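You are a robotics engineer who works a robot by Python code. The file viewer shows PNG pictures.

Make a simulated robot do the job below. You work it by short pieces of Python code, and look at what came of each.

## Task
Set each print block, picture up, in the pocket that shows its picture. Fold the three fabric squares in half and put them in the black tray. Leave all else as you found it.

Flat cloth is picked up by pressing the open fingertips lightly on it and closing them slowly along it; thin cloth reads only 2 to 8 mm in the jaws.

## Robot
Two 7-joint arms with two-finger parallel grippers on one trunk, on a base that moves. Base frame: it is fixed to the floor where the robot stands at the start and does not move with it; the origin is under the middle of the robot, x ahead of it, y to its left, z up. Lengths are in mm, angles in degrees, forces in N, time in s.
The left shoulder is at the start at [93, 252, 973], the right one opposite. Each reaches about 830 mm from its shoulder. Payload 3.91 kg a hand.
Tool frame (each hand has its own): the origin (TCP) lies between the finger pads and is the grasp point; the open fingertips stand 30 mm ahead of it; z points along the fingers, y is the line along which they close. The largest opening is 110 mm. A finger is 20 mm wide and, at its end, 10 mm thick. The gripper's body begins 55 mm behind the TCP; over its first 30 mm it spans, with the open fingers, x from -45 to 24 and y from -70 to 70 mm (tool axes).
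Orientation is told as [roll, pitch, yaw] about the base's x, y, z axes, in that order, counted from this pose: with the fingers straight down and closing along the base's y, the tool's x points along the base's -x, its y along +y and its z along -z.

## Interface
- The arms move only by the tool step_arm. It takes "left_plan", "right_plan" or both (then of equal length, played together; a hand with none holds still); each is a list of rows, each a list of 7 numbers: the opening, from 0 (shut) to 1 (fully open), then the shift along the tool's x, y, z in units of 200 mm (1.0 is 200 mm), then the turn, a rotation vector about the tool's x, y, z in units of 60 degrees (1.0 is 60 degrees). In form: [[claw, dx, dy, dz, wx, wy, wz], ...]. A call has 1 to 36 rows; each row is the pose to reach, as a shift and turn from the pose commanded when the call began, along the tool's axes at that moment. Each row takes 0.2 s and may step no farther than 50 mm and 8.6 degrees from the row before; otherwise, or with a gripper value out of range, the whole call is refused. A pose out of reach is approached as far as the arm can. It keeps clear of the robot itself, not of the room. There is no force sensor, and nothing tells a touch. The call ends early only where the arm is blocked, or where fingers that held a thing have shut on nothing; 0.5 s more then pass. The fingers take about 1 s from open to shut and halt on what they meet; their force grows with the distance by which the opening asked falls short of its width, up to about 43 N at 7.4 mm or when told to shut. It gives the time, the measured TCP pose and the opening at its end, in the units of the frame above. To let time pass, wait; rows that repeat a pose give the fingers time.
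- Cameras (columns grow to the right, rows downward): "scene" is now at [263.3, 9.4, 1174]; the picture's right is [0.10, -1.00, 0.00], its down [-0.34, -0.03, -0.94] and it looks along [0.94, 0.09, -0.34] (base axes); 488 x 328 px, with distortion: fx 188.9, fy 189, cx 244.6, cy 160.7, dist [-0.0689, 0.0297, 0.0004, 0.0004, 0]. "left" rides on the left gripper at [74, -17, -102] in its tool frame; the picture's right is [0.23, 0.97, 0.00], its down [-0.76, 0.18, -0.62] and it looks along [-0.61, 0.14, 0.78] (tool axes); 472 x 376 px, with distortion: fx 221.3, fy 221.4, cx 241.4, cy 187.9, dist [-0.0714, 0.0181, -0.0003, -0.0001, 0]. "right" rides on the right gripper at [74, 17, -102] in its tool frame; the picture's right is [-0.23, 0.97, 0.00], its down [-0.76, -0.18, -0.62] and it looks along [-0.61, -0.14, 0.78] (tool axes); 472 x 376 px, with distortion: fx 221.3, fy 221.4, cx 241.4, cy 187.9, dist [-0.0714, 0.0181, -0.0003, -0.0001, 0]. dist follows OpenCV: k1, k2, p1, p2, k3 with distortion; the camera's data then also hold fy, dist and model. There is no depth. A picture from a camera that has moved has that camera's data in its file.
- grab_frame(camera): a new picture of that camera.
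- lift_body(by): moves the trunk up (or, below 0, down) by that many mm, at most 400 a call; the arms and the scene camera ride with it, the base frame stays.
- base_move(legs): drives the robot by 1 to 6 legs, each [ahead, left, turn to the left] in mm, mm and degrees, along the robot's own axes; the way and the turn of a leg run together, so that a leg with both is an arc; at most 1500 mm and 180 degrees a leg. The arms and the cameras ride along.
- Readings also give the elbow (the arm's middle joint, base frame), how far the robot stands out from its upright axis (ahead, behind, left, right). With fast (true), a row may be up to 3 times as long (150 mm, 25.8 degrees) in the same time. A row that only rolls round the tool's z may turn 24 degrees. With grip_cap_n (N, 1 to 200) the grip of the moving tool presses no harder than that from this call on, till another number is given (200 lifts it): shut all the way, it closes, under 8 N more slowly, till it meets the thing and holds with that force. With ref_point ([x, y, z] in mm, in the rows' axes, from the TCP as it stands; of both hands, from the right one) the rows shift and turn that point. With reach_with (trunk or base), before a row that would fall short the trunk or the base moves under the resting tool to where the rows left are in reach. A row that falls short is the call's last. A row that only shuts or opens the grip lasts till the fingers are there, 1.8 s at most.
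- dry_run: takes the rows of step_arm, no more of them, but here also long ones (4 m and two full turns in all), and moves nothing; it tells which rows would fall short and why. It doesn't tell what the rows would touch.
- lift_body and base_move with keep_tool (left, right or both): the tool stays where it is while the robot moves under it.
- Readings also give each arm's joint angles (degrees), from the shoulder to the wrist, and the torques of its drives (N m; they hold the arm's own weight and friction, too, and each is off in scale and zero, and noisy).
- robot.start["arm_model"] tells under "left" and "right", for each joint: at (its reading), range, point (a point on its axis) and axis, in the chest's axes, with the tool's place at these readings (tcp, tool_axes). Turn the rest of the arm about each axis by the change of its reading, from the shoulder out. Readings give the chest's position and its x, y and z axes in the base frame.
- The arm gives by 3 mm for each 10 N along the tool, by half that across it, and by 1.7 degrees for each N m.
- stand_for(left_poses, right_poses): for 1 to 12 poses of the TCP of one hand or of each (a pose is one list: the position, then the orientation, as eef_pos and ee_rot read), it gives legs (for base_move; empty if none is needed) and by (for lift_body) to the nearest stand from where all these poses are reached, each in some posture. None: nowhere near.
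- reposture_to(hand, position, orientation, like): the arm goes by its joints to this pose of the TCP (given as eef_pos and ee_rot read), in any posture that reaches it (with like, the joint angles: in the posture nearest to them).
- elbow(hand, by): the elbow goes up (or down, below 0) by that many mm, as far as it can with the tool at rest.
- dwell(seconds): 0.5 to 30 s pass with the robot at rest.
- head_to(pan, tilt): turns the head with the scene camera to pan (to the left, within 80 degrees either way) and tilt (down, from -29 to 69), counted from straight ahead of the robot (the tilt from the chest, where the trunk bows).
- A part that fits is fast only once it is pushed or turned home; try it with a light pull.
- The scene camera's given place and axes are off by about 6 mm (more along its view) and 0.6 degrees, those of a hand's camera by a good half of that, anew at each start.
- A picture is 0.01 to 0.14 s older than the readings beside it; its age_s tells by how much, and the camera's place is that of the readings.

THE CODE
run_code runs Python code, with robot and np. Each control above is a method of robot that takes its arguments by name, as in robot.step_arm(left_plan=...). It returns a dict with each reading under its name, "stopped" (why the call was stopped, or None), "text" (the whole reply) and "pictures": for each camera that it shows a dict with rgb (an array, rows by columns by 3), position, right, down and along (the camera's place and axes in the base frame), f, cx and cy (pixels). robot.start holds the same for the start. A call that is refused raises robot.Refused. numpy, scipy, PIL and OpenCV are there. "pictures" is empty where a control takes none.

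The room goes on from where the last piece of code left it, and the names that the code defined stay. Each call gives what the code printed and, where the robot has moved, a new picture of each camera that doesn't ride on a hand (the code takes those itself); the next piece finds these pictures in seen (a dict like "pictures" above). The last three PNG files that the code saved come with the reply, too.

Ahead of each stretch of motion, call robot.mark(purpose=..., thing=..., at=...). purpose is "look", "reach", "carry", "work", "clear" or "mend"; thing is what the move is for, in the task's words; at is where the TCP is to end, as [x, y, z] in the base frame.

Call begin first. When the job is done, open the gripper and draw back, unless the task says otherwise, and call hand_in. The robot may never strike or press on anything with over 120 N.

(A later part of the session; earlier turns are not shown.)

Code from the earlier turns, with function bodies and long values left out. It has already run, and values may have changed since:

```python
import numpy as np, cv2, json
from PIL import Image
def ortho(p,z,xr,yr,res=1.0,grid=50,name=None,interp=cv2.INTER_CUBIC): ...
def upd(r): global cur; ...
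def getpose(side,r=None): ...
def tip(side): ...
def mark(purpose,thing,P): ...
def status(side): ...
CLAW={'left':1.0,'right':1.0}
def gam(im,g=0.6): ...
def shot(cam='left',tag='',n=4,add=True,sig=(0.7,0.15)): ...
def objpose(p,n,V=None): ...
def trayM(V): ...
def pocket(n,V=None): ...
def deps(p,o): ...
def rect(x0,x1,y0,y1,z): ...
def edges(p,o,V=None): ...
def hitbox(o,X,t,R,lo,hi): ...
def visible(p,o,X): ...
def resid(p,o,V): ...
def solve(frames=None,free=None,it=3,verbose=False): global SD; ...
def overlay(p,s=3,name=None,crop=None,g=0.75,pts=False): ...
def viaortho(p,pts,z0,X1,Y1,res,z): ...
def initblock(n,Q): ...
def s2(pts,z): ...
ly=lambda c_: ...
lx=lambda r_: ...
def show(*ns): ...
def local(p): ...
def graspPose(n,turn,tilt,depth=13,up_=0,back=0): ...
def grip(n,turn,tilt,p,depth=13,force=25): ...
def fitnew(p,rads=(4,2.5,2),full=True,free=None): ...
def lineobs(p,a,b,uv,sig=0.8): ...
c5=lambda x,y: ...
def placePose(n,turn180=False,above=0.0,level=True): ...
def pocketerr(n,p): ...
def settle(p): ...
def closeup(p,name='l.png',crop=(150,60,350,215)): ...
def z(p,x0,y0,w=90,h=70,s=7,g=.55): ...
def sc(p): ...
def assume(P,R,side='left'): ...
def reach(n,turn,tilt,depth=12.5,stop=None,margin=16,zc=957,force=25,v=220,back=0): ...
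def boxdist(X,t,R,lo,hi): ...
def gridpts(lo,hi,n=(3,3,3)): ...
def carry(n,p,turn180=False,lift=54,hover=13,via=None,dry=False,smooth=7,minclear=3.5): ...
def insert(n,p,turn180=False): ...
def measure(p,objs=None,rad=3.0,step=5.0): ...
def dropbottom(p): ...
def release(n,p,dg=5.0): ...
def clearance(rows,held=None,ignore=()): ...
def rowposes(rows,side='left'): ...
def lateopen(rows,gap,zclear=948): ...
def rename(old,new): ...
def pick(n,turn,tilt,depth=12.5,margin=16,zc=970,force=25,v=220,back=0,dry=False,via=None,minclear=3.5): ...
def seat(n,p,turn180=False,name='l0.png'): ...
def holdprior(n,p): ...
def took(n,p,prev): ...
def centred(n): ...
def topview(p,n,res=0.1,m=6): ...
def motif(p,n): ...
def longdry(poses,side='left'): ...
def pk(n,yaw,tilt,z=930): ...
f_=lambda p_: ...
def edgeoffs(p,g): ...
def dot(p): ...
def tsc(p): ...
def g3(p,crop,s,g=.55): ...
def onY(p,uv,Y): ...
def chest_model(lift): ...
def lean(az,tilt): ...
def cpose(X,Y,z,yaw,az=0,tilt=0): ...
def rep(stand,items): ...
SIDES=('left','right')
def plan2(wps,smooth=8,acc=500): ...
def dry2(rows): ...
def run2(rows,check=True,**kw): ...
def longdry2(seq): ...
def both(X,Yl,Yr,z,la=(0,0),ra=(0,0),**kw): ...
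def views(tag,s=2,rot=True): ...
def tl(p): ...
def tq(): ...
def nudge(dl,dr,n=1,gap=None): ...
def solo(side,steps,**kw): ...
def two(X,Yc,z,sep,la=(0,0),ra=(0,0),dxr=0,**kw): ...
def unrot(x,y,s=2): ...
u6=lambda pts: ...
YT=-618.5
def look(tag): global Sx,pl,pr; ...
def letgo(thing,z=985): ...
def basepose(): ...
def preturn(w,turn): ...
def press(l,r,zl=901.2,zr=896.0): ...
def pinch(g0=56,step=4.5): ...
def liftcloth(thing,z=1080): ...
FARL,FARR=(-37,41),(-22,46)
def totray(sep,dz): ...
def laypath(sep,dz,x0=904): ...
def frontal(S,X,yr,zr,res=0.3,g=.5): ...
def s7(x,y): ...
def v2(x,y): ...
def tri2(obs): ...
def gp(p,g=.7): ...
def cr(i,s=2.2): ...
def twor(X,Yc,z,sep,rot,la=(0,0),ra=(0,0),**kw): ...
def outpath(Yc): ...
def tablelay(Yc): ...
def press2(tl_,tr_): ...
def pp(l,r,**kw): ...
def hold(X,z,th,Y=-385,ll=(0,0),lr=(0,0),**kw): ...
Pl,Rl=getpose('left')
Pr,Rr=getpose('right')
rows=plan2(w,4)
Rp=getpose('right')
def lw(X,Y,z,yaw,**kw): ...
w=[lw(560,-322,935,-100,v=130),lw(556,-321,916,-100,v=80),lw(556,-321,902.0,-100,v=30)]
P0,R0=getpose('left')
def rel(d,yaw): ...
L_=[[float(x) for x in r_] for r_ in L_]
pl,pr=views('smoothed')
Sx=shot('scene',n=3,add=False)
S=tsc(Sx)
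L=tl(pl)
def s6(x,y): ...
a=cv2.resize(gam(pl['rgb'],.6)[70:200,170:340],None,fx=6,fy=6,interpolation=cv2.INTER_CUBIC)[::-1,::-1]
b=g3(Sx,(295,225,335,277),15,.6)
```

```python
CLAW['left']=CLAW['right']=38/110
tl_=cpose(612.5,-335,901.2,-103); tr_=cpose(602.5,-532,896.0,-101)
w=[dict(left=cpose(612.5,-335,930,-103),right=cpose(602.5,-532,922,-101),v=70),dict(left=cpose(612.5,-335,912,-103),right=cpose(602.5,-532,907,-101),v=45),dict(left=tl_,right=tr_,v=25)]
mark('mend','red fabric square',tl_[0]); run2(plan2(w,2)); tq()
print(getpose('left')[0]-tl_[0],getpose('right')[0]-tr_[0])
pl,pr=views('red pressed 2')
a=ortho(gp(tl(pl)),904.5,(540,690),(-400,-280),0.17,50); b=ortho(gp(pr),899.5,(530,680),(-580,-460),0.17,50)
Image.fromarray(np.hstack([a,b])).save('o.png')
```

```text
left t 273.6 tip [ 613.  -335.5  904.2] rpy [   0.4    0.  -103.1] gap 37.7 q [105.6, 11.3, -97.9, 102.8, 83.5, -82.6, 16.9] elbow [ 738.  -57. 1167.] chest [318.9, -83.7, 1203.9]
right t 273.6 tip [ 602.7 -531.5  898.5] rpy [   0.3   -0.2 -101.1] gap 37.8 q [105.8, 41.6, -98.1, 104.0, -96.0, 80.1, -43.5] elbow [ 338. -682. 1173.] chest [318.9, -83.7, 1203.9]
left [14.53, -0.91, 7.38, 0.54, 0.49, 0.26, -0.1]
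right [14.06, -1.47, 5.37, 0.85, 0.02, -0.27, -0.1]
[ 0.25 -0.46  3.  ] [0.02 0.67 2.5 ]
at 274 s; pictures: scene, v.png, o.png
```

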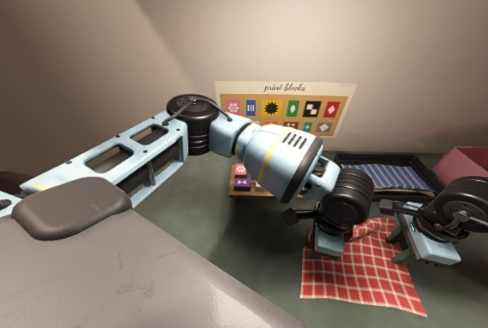

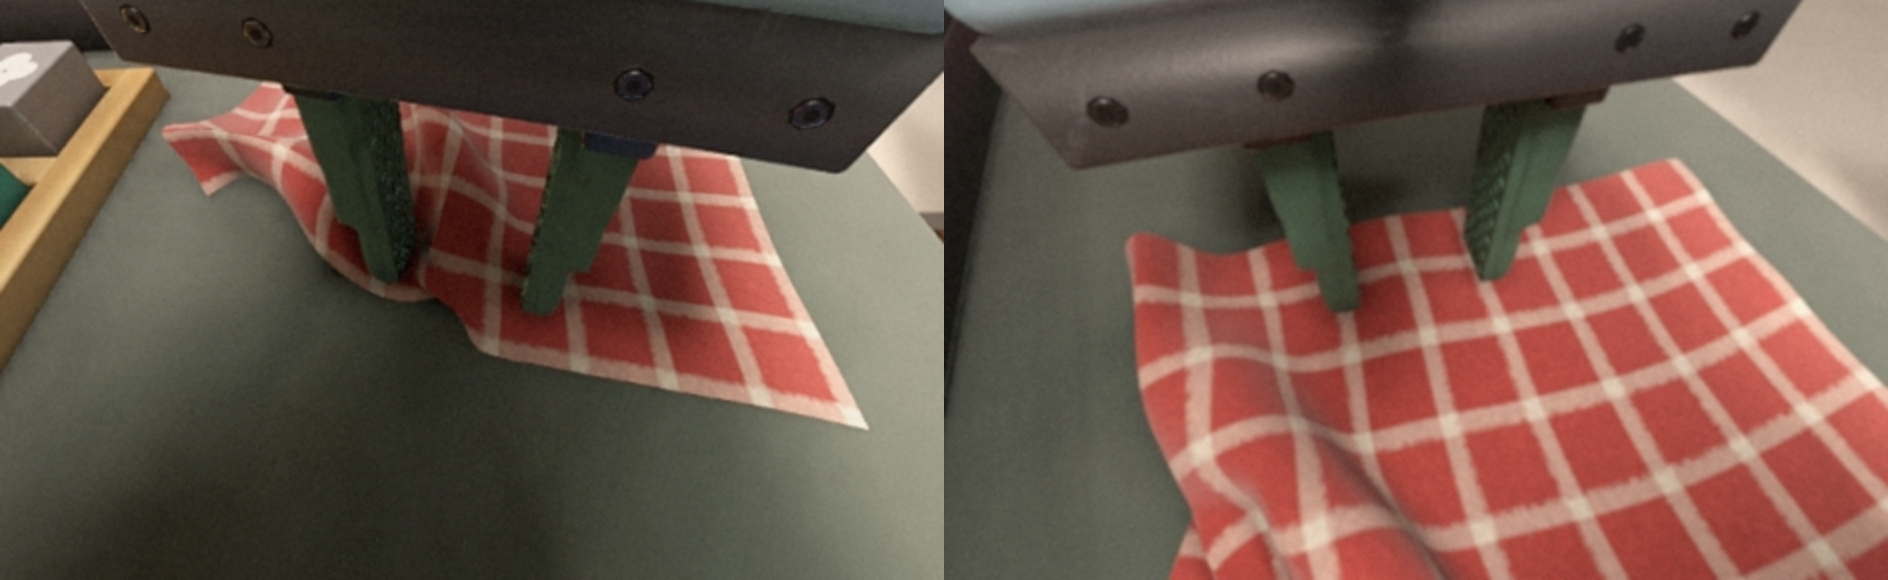

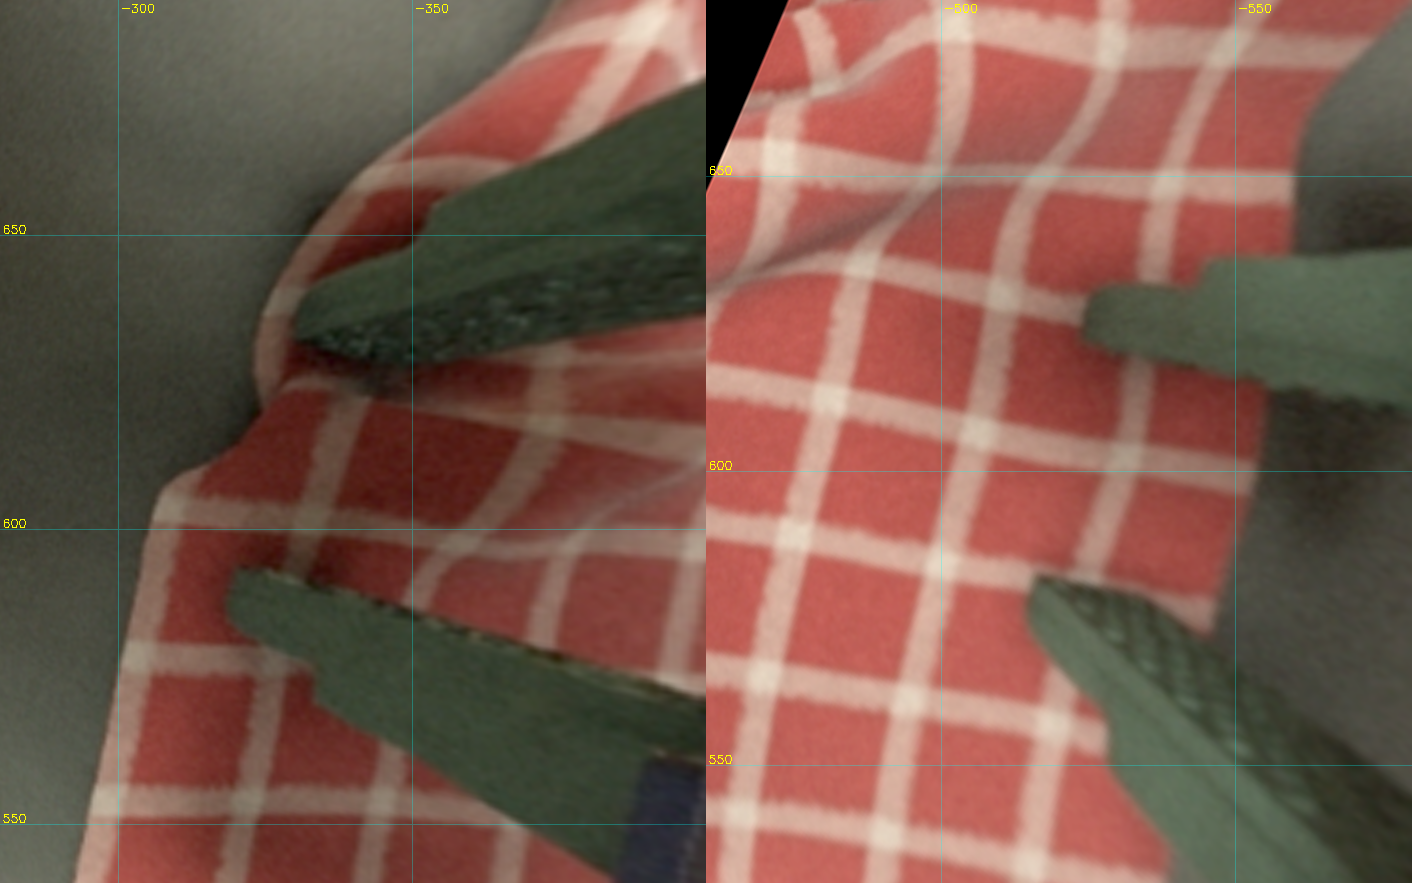

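```python
def lrow(g,dy,up_): return [g/110,0,dy/200,-up_/200,0,0,0]
upd(robot.step_arm(left_plan=[lrow(38,0,8),lrow(33,2.5,8.5),lrow(28,5,8),lrow(28,5,4),lrow(28,5,0)])); CLAW['left']=28/110; status('left')
pl,pr=views('red pressed 3')
a=ortho(gp(tl(pl)),904.5,(540,690),(-400,-280),0.17,50); b=cv2.resize(gam(pl['rgb'],.6)[70:196,170:320],None,fx=7,fy=7,interpolation=cv2.INTER_CUBIC)[::-1,::-1]
Image.fromarray(np.hstack([a[:882],b])).save('o.png')
```

```text
left t 274.8 tip [ 616.9 -336.1  904.1] rpy [   0.2    0.  -103.2] gap 26.9 q [105.5, 11.5, -97.6, 102.2, 83.7, -82.7, 15.9] elbow [ 739.  -56. 1166.] chest [318.8, -83.9, 1203.7]
at 275 s; pictures: scene, v.png, o.png
```

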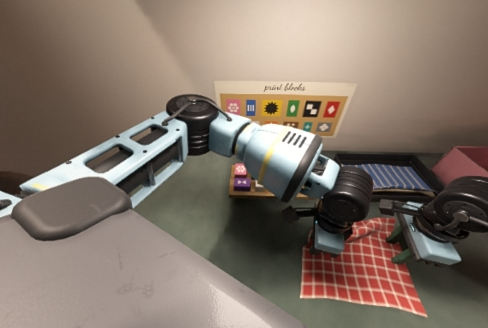

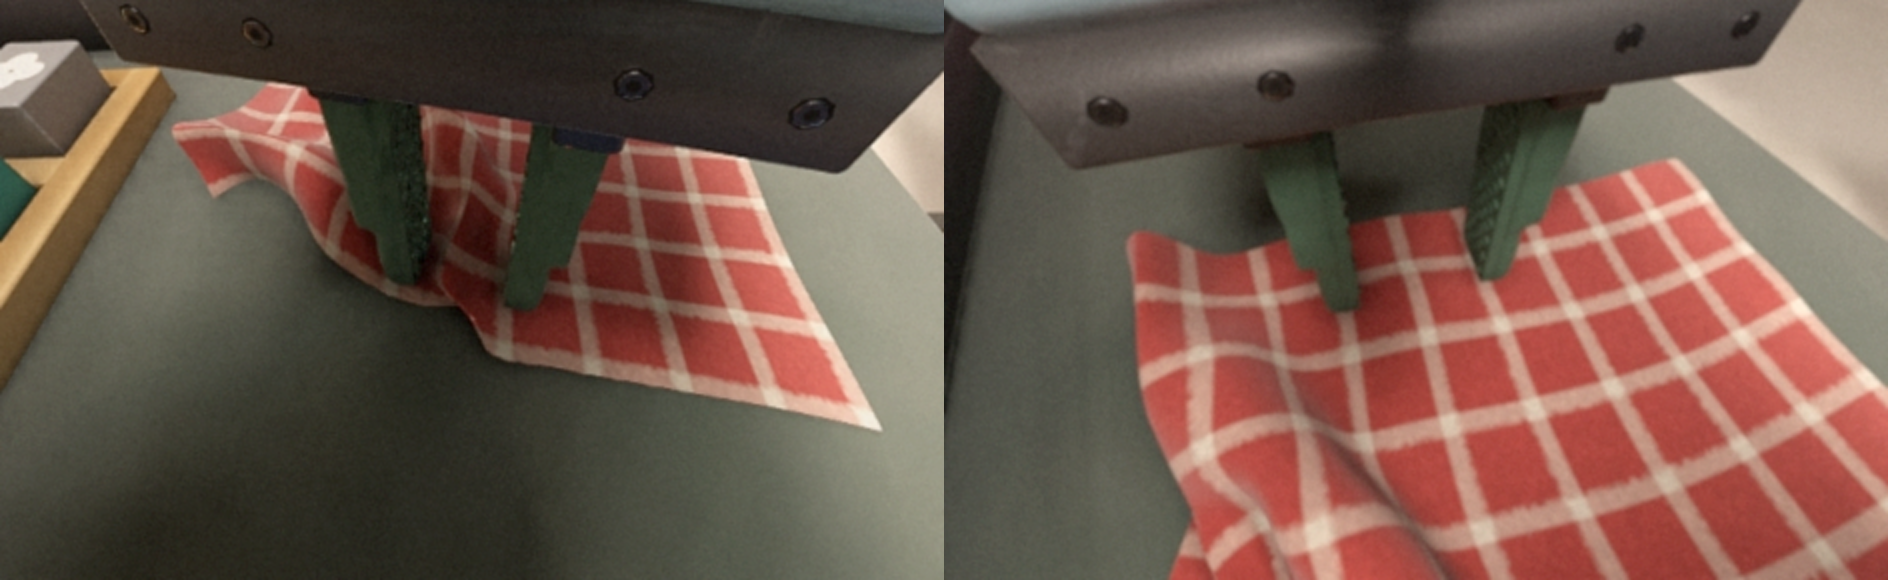

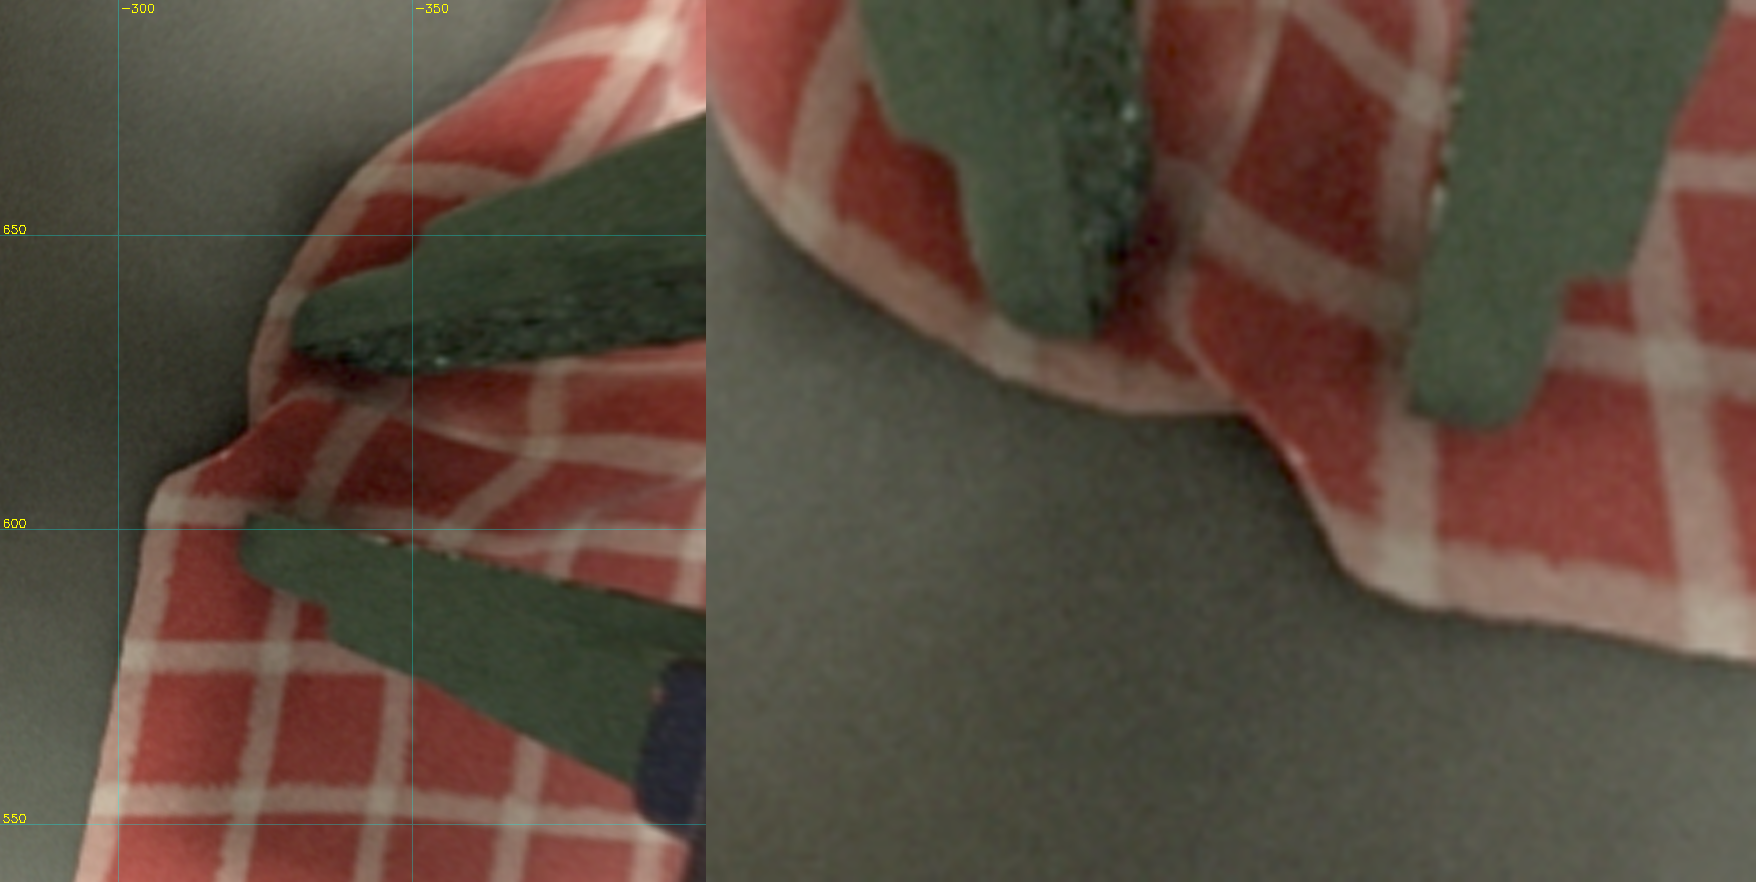

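```python
gl=[27,27,23.5,20,16.5,13,10,0,0]; gr=[34,30,26,22,18,14,10,0,0]; rows={}
for s,gs in (('left',gl),('right',gr)):
    rows[s]=[[g/110,0,0,0.2*min(i+1,7)/7/200,0,0,0] for i,g in enumerate(gs)]
mark('work','red fabric square',getpose('left')[0]); run2(rows,check=False,grip_cap_n=200)
pl,pr=views('red pinched 2')
a=cv2.resize(gam(pl['rgb'],.6)[70:196,170:310],None,fx=6.5,fy=6.5,interpolation=cv2.INTER_CUBIC)[::-1,::-1]
b=cv2.resize(gam(pr['rgb'],.6)[50:176,160:300],None,fx=6.5,fy=6.5,interpolation=cv2.INTER_CUBIC)[::-1,::-1]
Image.fromarray(np.hstack([a,b])).save('z.png')
```

```text
left t 283.0 tip [ 616.9 -336.3  904.1] rpy [   0.3   -0.1 -103.3] gap 2.2 q [105.4, 11.5, -97.6, 102.3, 83.5, -82.7, 15.9] elbow [ 739.  -56. 1166.] chest [319.0, -83.9, 1203.6]
right t 283.0 tip [ 603.1 -531.2  898.6] rpy [   0.6   -0.3 -101.2] gap 2.2 q [105.8, 41.7, -98.0, 104.3, -96.4, 80.1, -43.1] elbow [ 338. -682. 1173.] chest [319.0, -83.9, 1203.6]
at 283 s; pictures: scene, v.png, z.png
```

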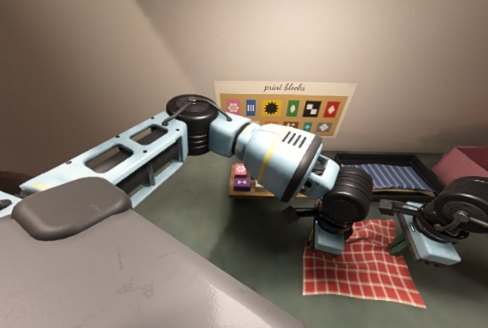

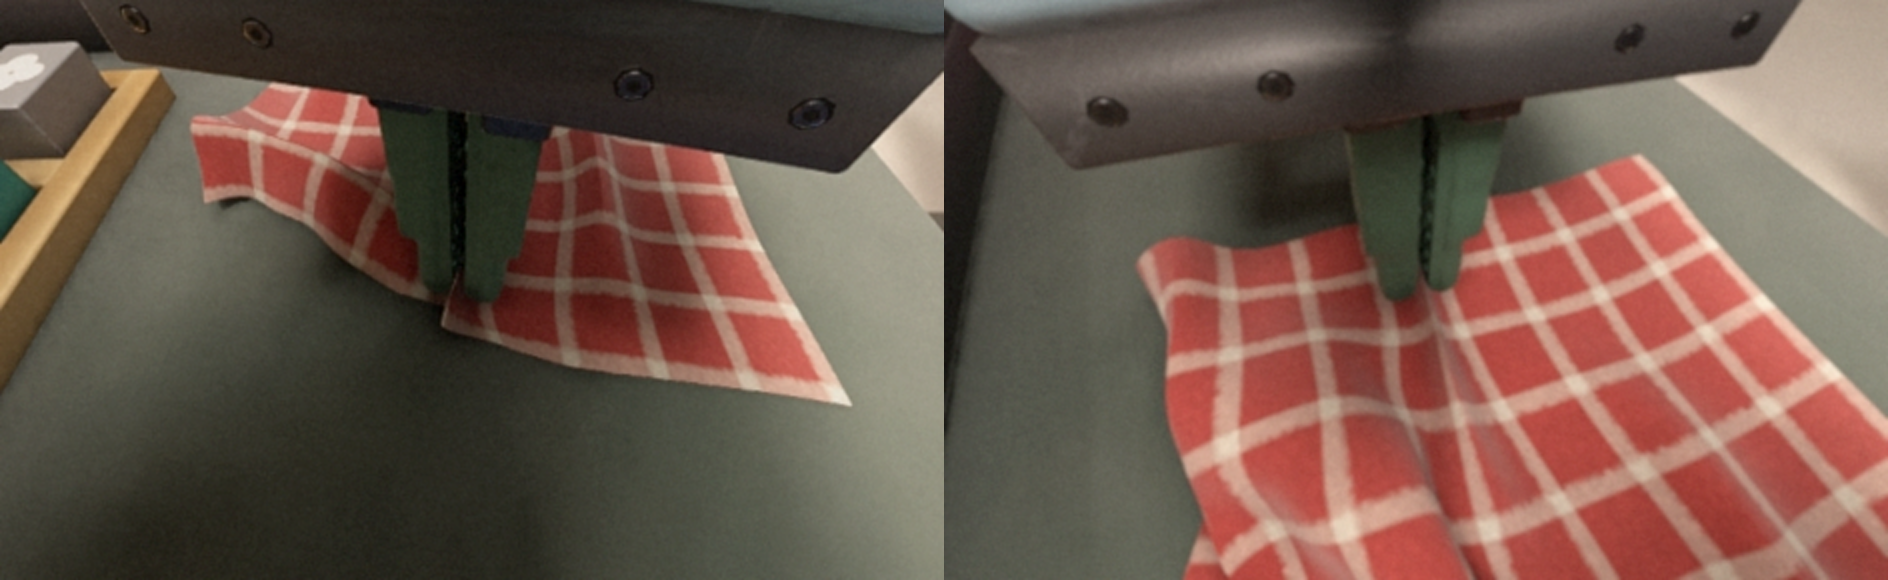

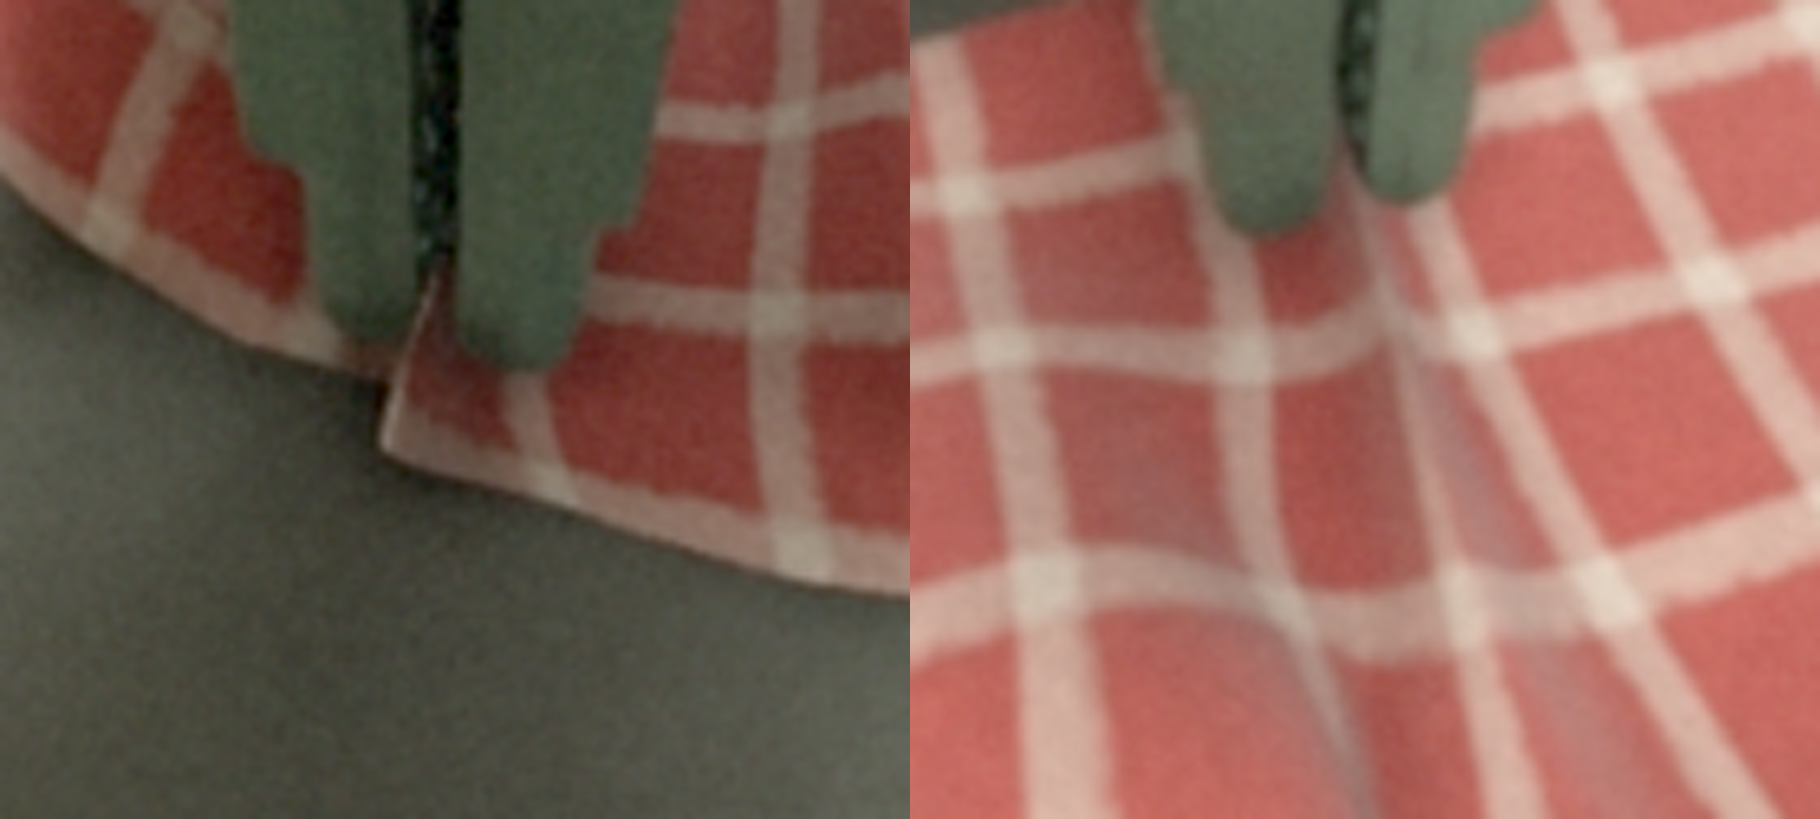

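```python
SEP=203
w=[dict(left=cpose(616.5,-335.5,930,-101),right=cpose(603,-532,925,-99),v=60),twor(612,-440,1000,201,-2,v=120),two(625,-455,1080,202,(-37,6),(-22,7),dxr=-3,v=130)]
mark('work','red fabric square',w[-1]['left'][0]); run2(plan2(w,6,acc=300))
pl,pr=views('red lifted 2'); Sx=shot('scene',n=4,add=False); Image.fromarray(g3(Sx,(290,150,488,300),7,.6)).save('s.png')
Image.fromarray(frontal(tsc(Sx),624,(-620,-290),(910,1120))).save('o.png')
```

```text
left t 285.5 tip [ 626.1 -354.6 1077.4] rpy [  4.9  -3.4 -89.8] gap 2.2 q [121.5, 10.2, -84.9, 100.7, 96.4, -94.2, 29.2] elbow [ 731.  -61. 1264.] chest [319.8, -84.3, 1203.0]
right t 285.5 tip [ 622.7 -557.  1071.7] rpy [  5.8  -2.4 -90.1] gap 2.2 q [121.5, 43.2, -89.0, 102.3, -85.0, 93.2, -58.5] elbow [ 327. -685. 1249.] chest [319.8, -84.3, 1203.0]
at 286 s; pictures: scene, v.png, s.png, o.png
```

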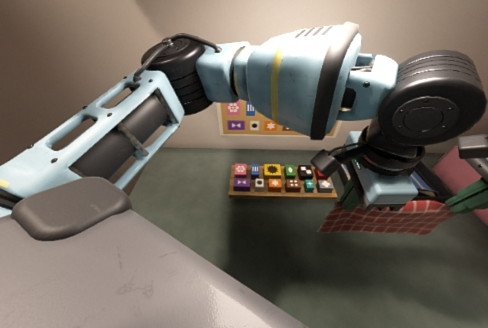

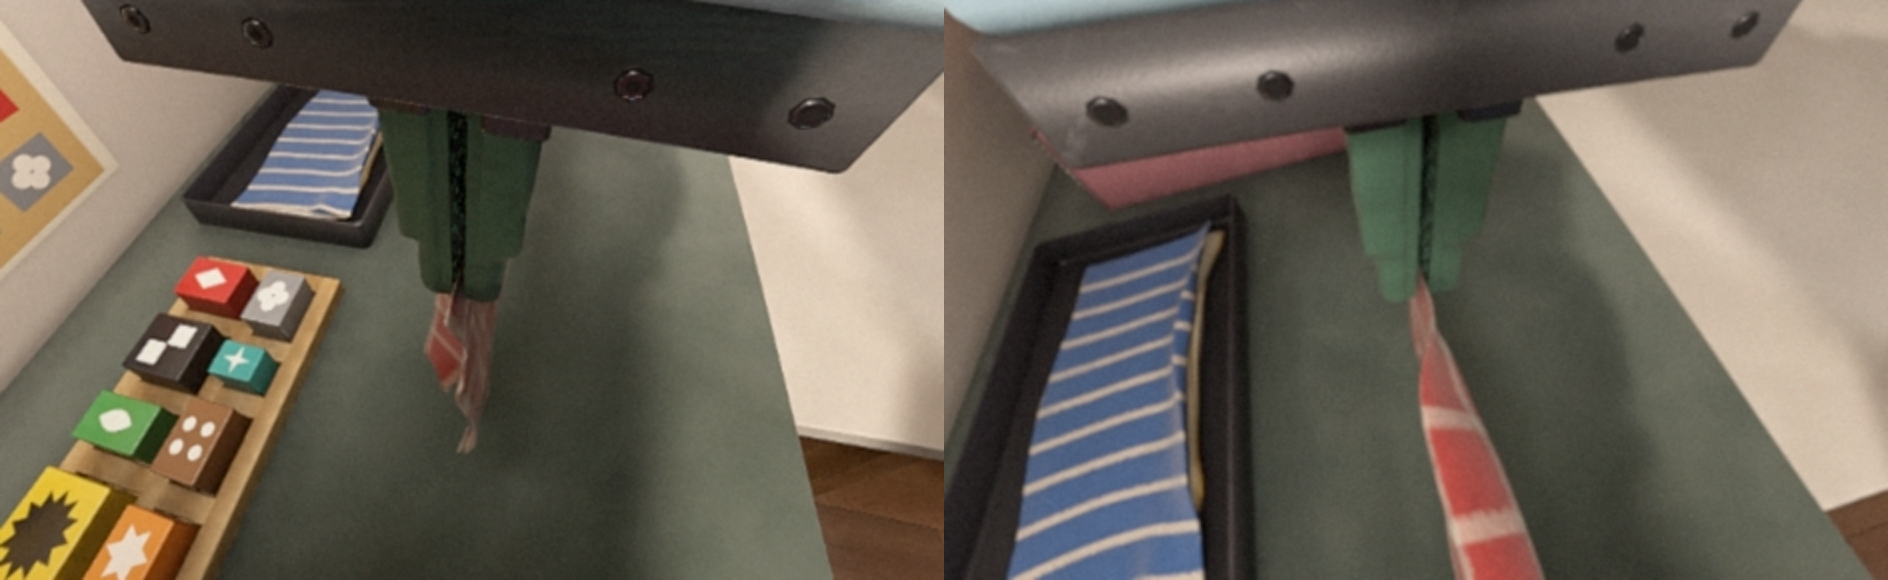

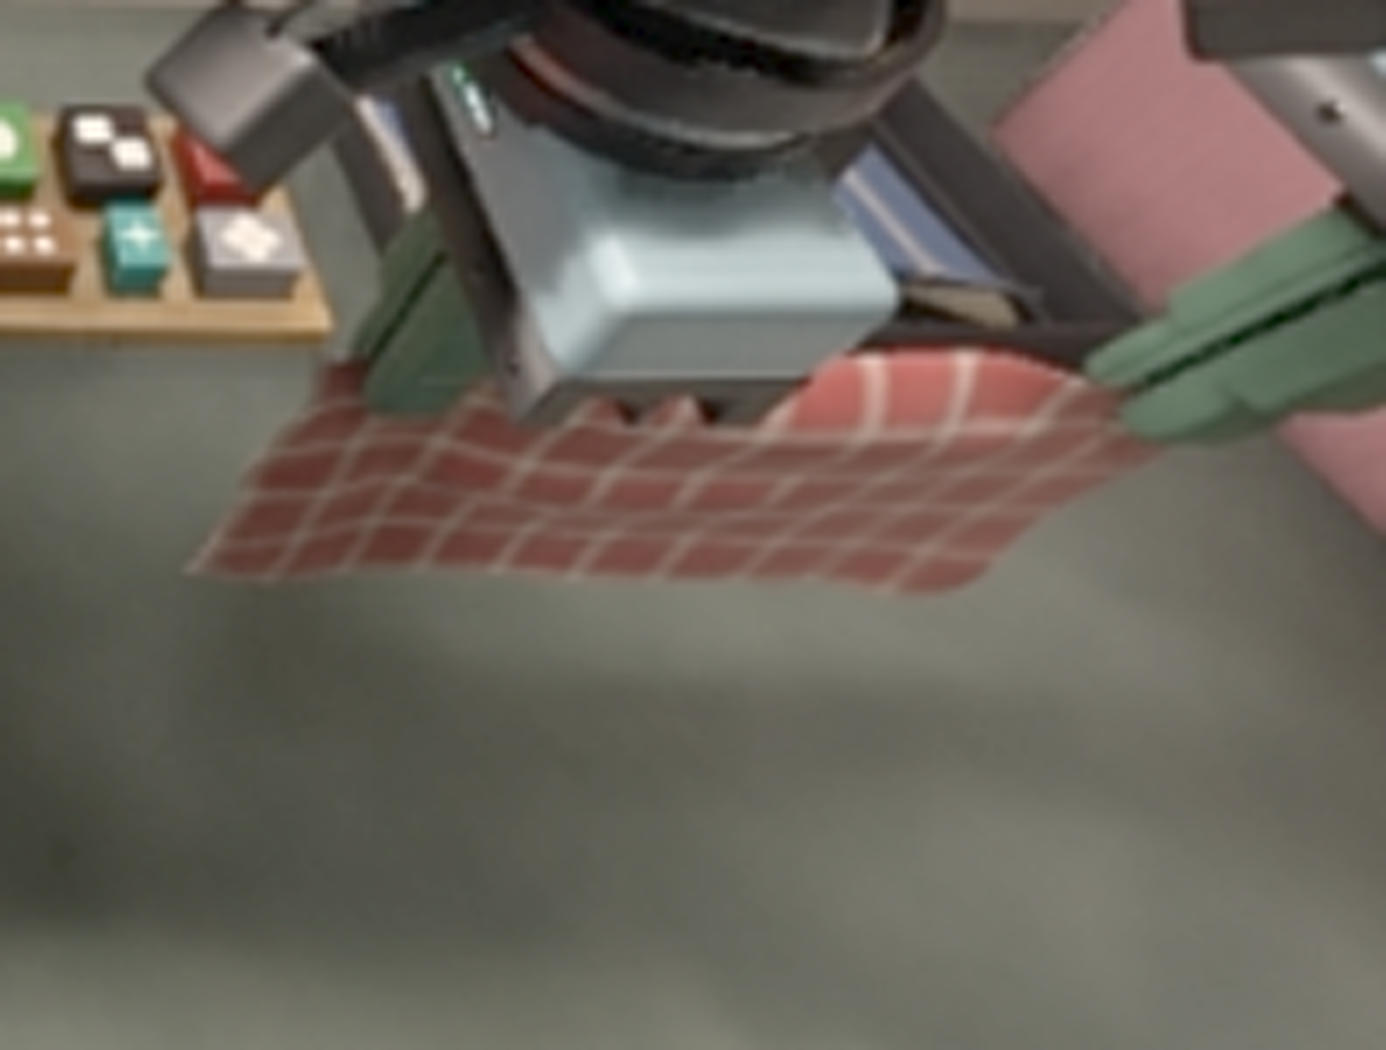

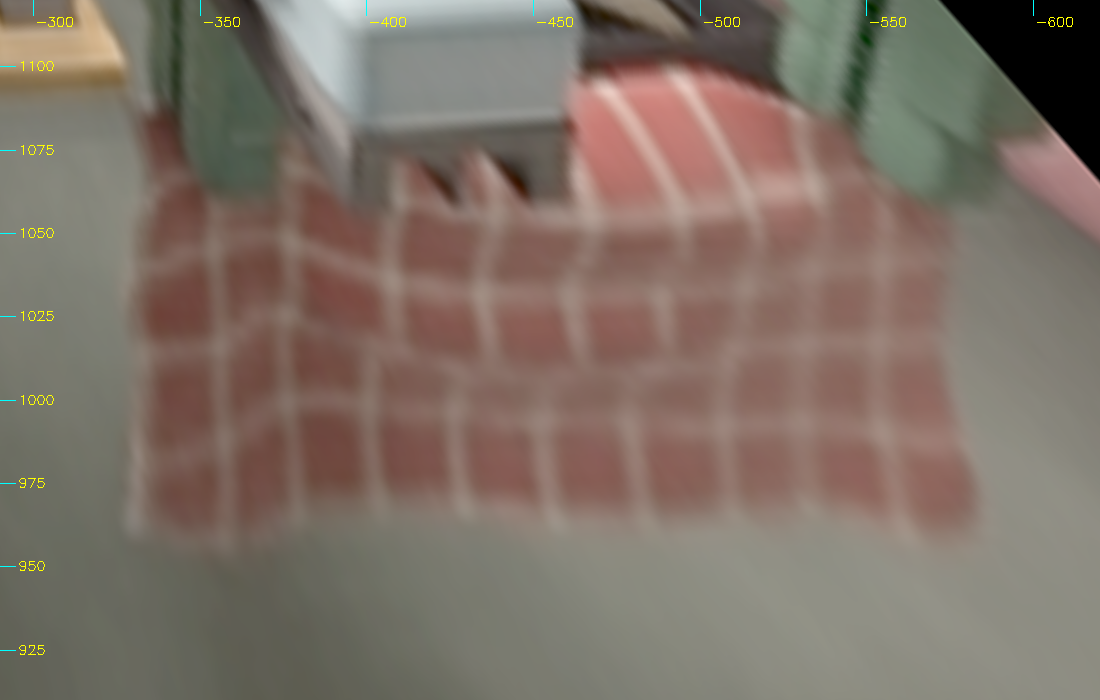

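```python
pl=shot('left','hang2',n=4,add=False); Sx=shot('scene',n=6,add=False)
a=cv2.resize(gam(pl['rgb'],.55)[45:175,190:290],None,fx=7,fy=7,interpolation=cv2.INTER_CUBIC)[::-1,::-1]
b=g3(Sx,(310,170,466,300),7,.5)
Image.fromarray(np.hstack([a,b])).save('z.png')
```

```text
at 286 s; pictures: z.png
```

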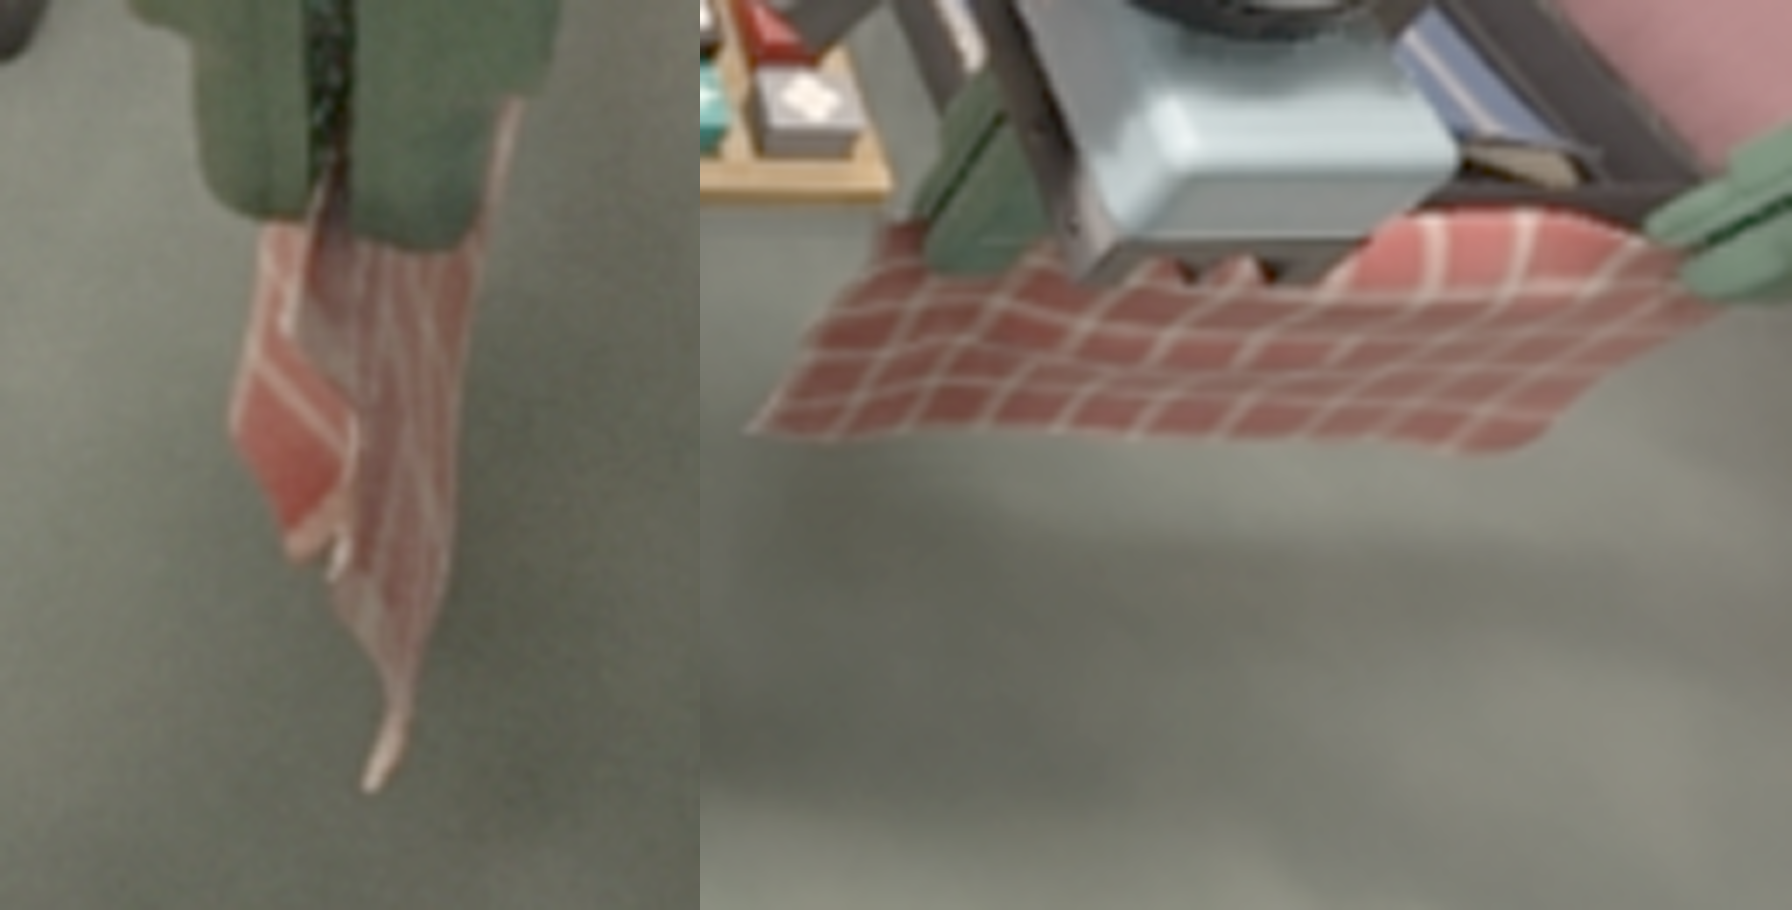

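```python
w=[two(700,-520,1082,SEP-1,(-37,15),(-22,17),dxr=-3,v=190),two(800,-605,1084,SEP-2,(-37,28),(-22,32),dxr=-3,v=170),two(900,YT,1078,SEP-2,FARL,FARR,dxr=-2,v=130),two(900,YT,1048,SEP-2,FARL,FARR,dxr=-2,v=60)]
mark('carry','red fabric square',two(789,YT,931,SEP,(-36,27),(-28,28))['left'][0]); rows=plan2(w,12,acc=250); print(len(rows['left'])); run2(rows); look('red over tray 2')
```

```text
15
left t 289.7 tip [ 898.9 -518.8 1046.5] rpy [ 34.5 -23.3 -97.2] gap 2.2 q [113.8, -4.3, -94.4, 46.9, 65.8, -60.0, -2.7] elbow [ 695. -137. 1215.] chest [319.8, -84.4, 1203.0]
right t 289.7 tip [ 897.6 -720.3 1044.6] rpy [ 44.  -15.5 -96.4] gap 2.2 q [109.3, 17.9, -87.4, 39.6, -107.9, 47.0, -89.9] elbow [ 449. -598. 1193.] chest [319.8, -84.4, 1203.0]
at 291 s; pictures: scene, v.png, s.png
```

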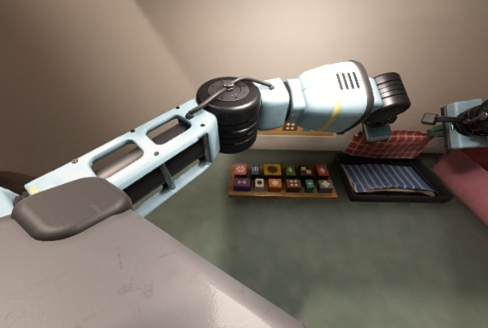

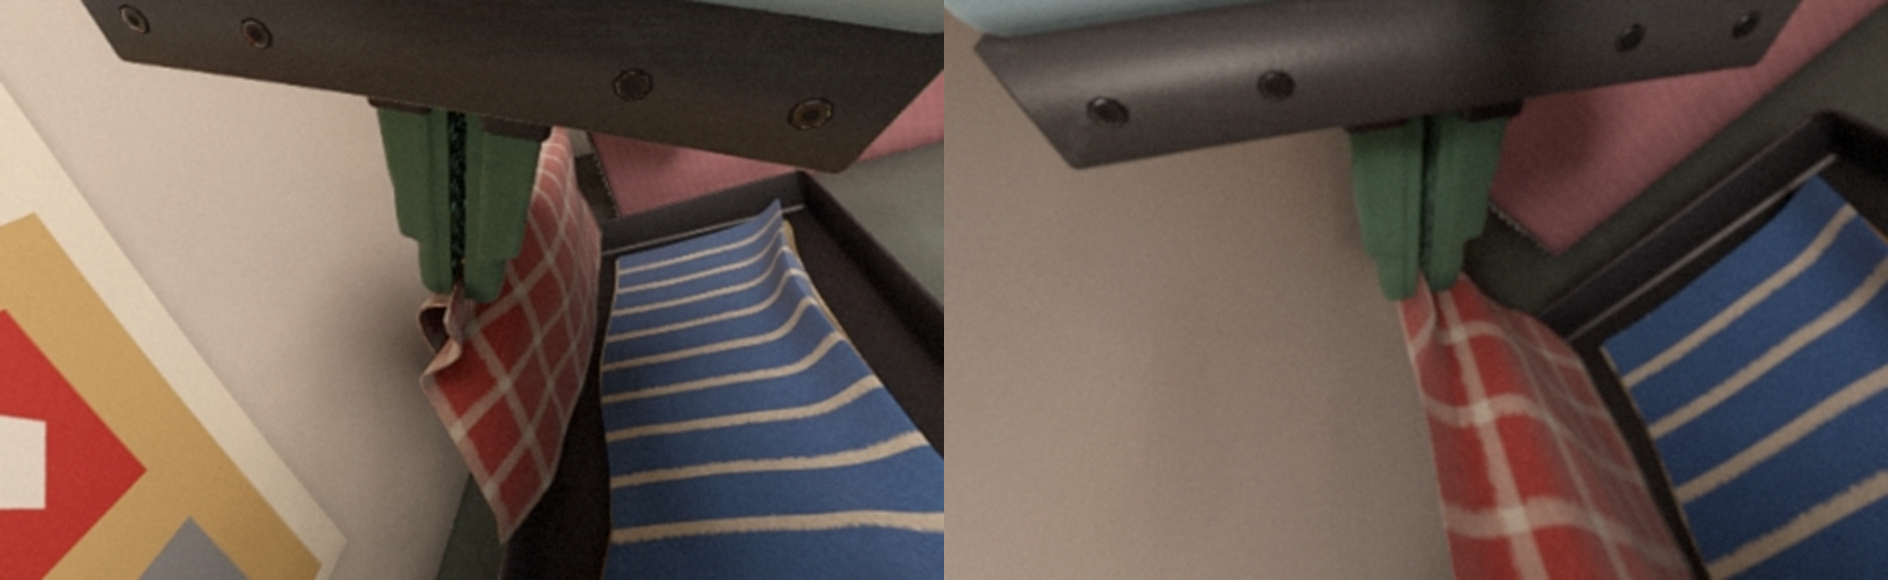

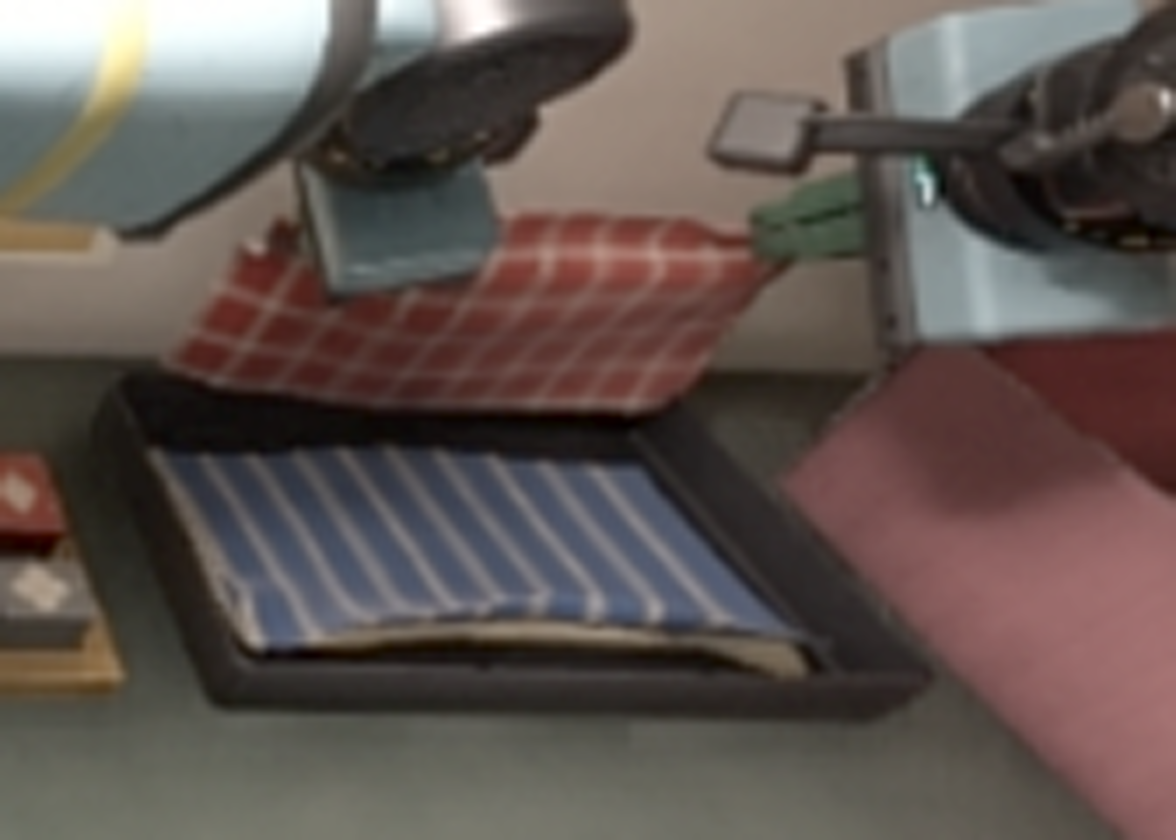

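```python
print('left corner',tri2([(tsc(Sx),s7(165,362)),(tl(pl),v2(502,542))]))
lp=[two(896,YT,1025,SEP-2,(-37,40),(-23,45),dxr=-1,v=50),two(885,YT,1008,SEP-2,(-37,38),(-24,42),dxr=-1,v=50),two(841,YT,971,SEP-2,(-37,32),(-27,35),dxr=-2,v=60),two(803,YT,942,SEP-1,(-36,28),(-28,30),dxr=-3,v=60),two(789,YT,933,SEP,(-36,27),(-28,28),dxr=-3,v=40)]
rows=plan2(lp,4,acc=250); run2(rows); look('red laid 2')
a=ortho(gp(tl(pl)),917,(740,940),(-640,-460),0.22,50); b=ortho(gp(pr),912,(740,940),(-780,-600),0.22,50)
Image.fromarray(np.hstack([a,b])).save('o.png')
```

```text
left corner (array([ 913.5, -486.3,  953.9]), [1.1, 1.1])
left t 294.4 tip [ 789.5 -517.1  933.3] rpy [ 22.8 -15.6 -93.5] gap 2.2 q [107.1, -7.9, -99.1, 55.0, 68.5, -66.4, 7.2] elbow [ 681. -153. 1174.] chest [319.8, -84.4, 1202.9]
right t 294.4 tip [ 786.5 -718.9  927.7] rpy [ 25.2 -12.9 -92.9] gap 2.2 q [104.0, 31.2, -92.4, 60.7, -107.9, 58.8, -82.5] elbow [ 390. -650. 1163.] chest [319.8, -84.4, 1202.9]
at 295 s; pictures: scene, v.png, s.png, o.png
```

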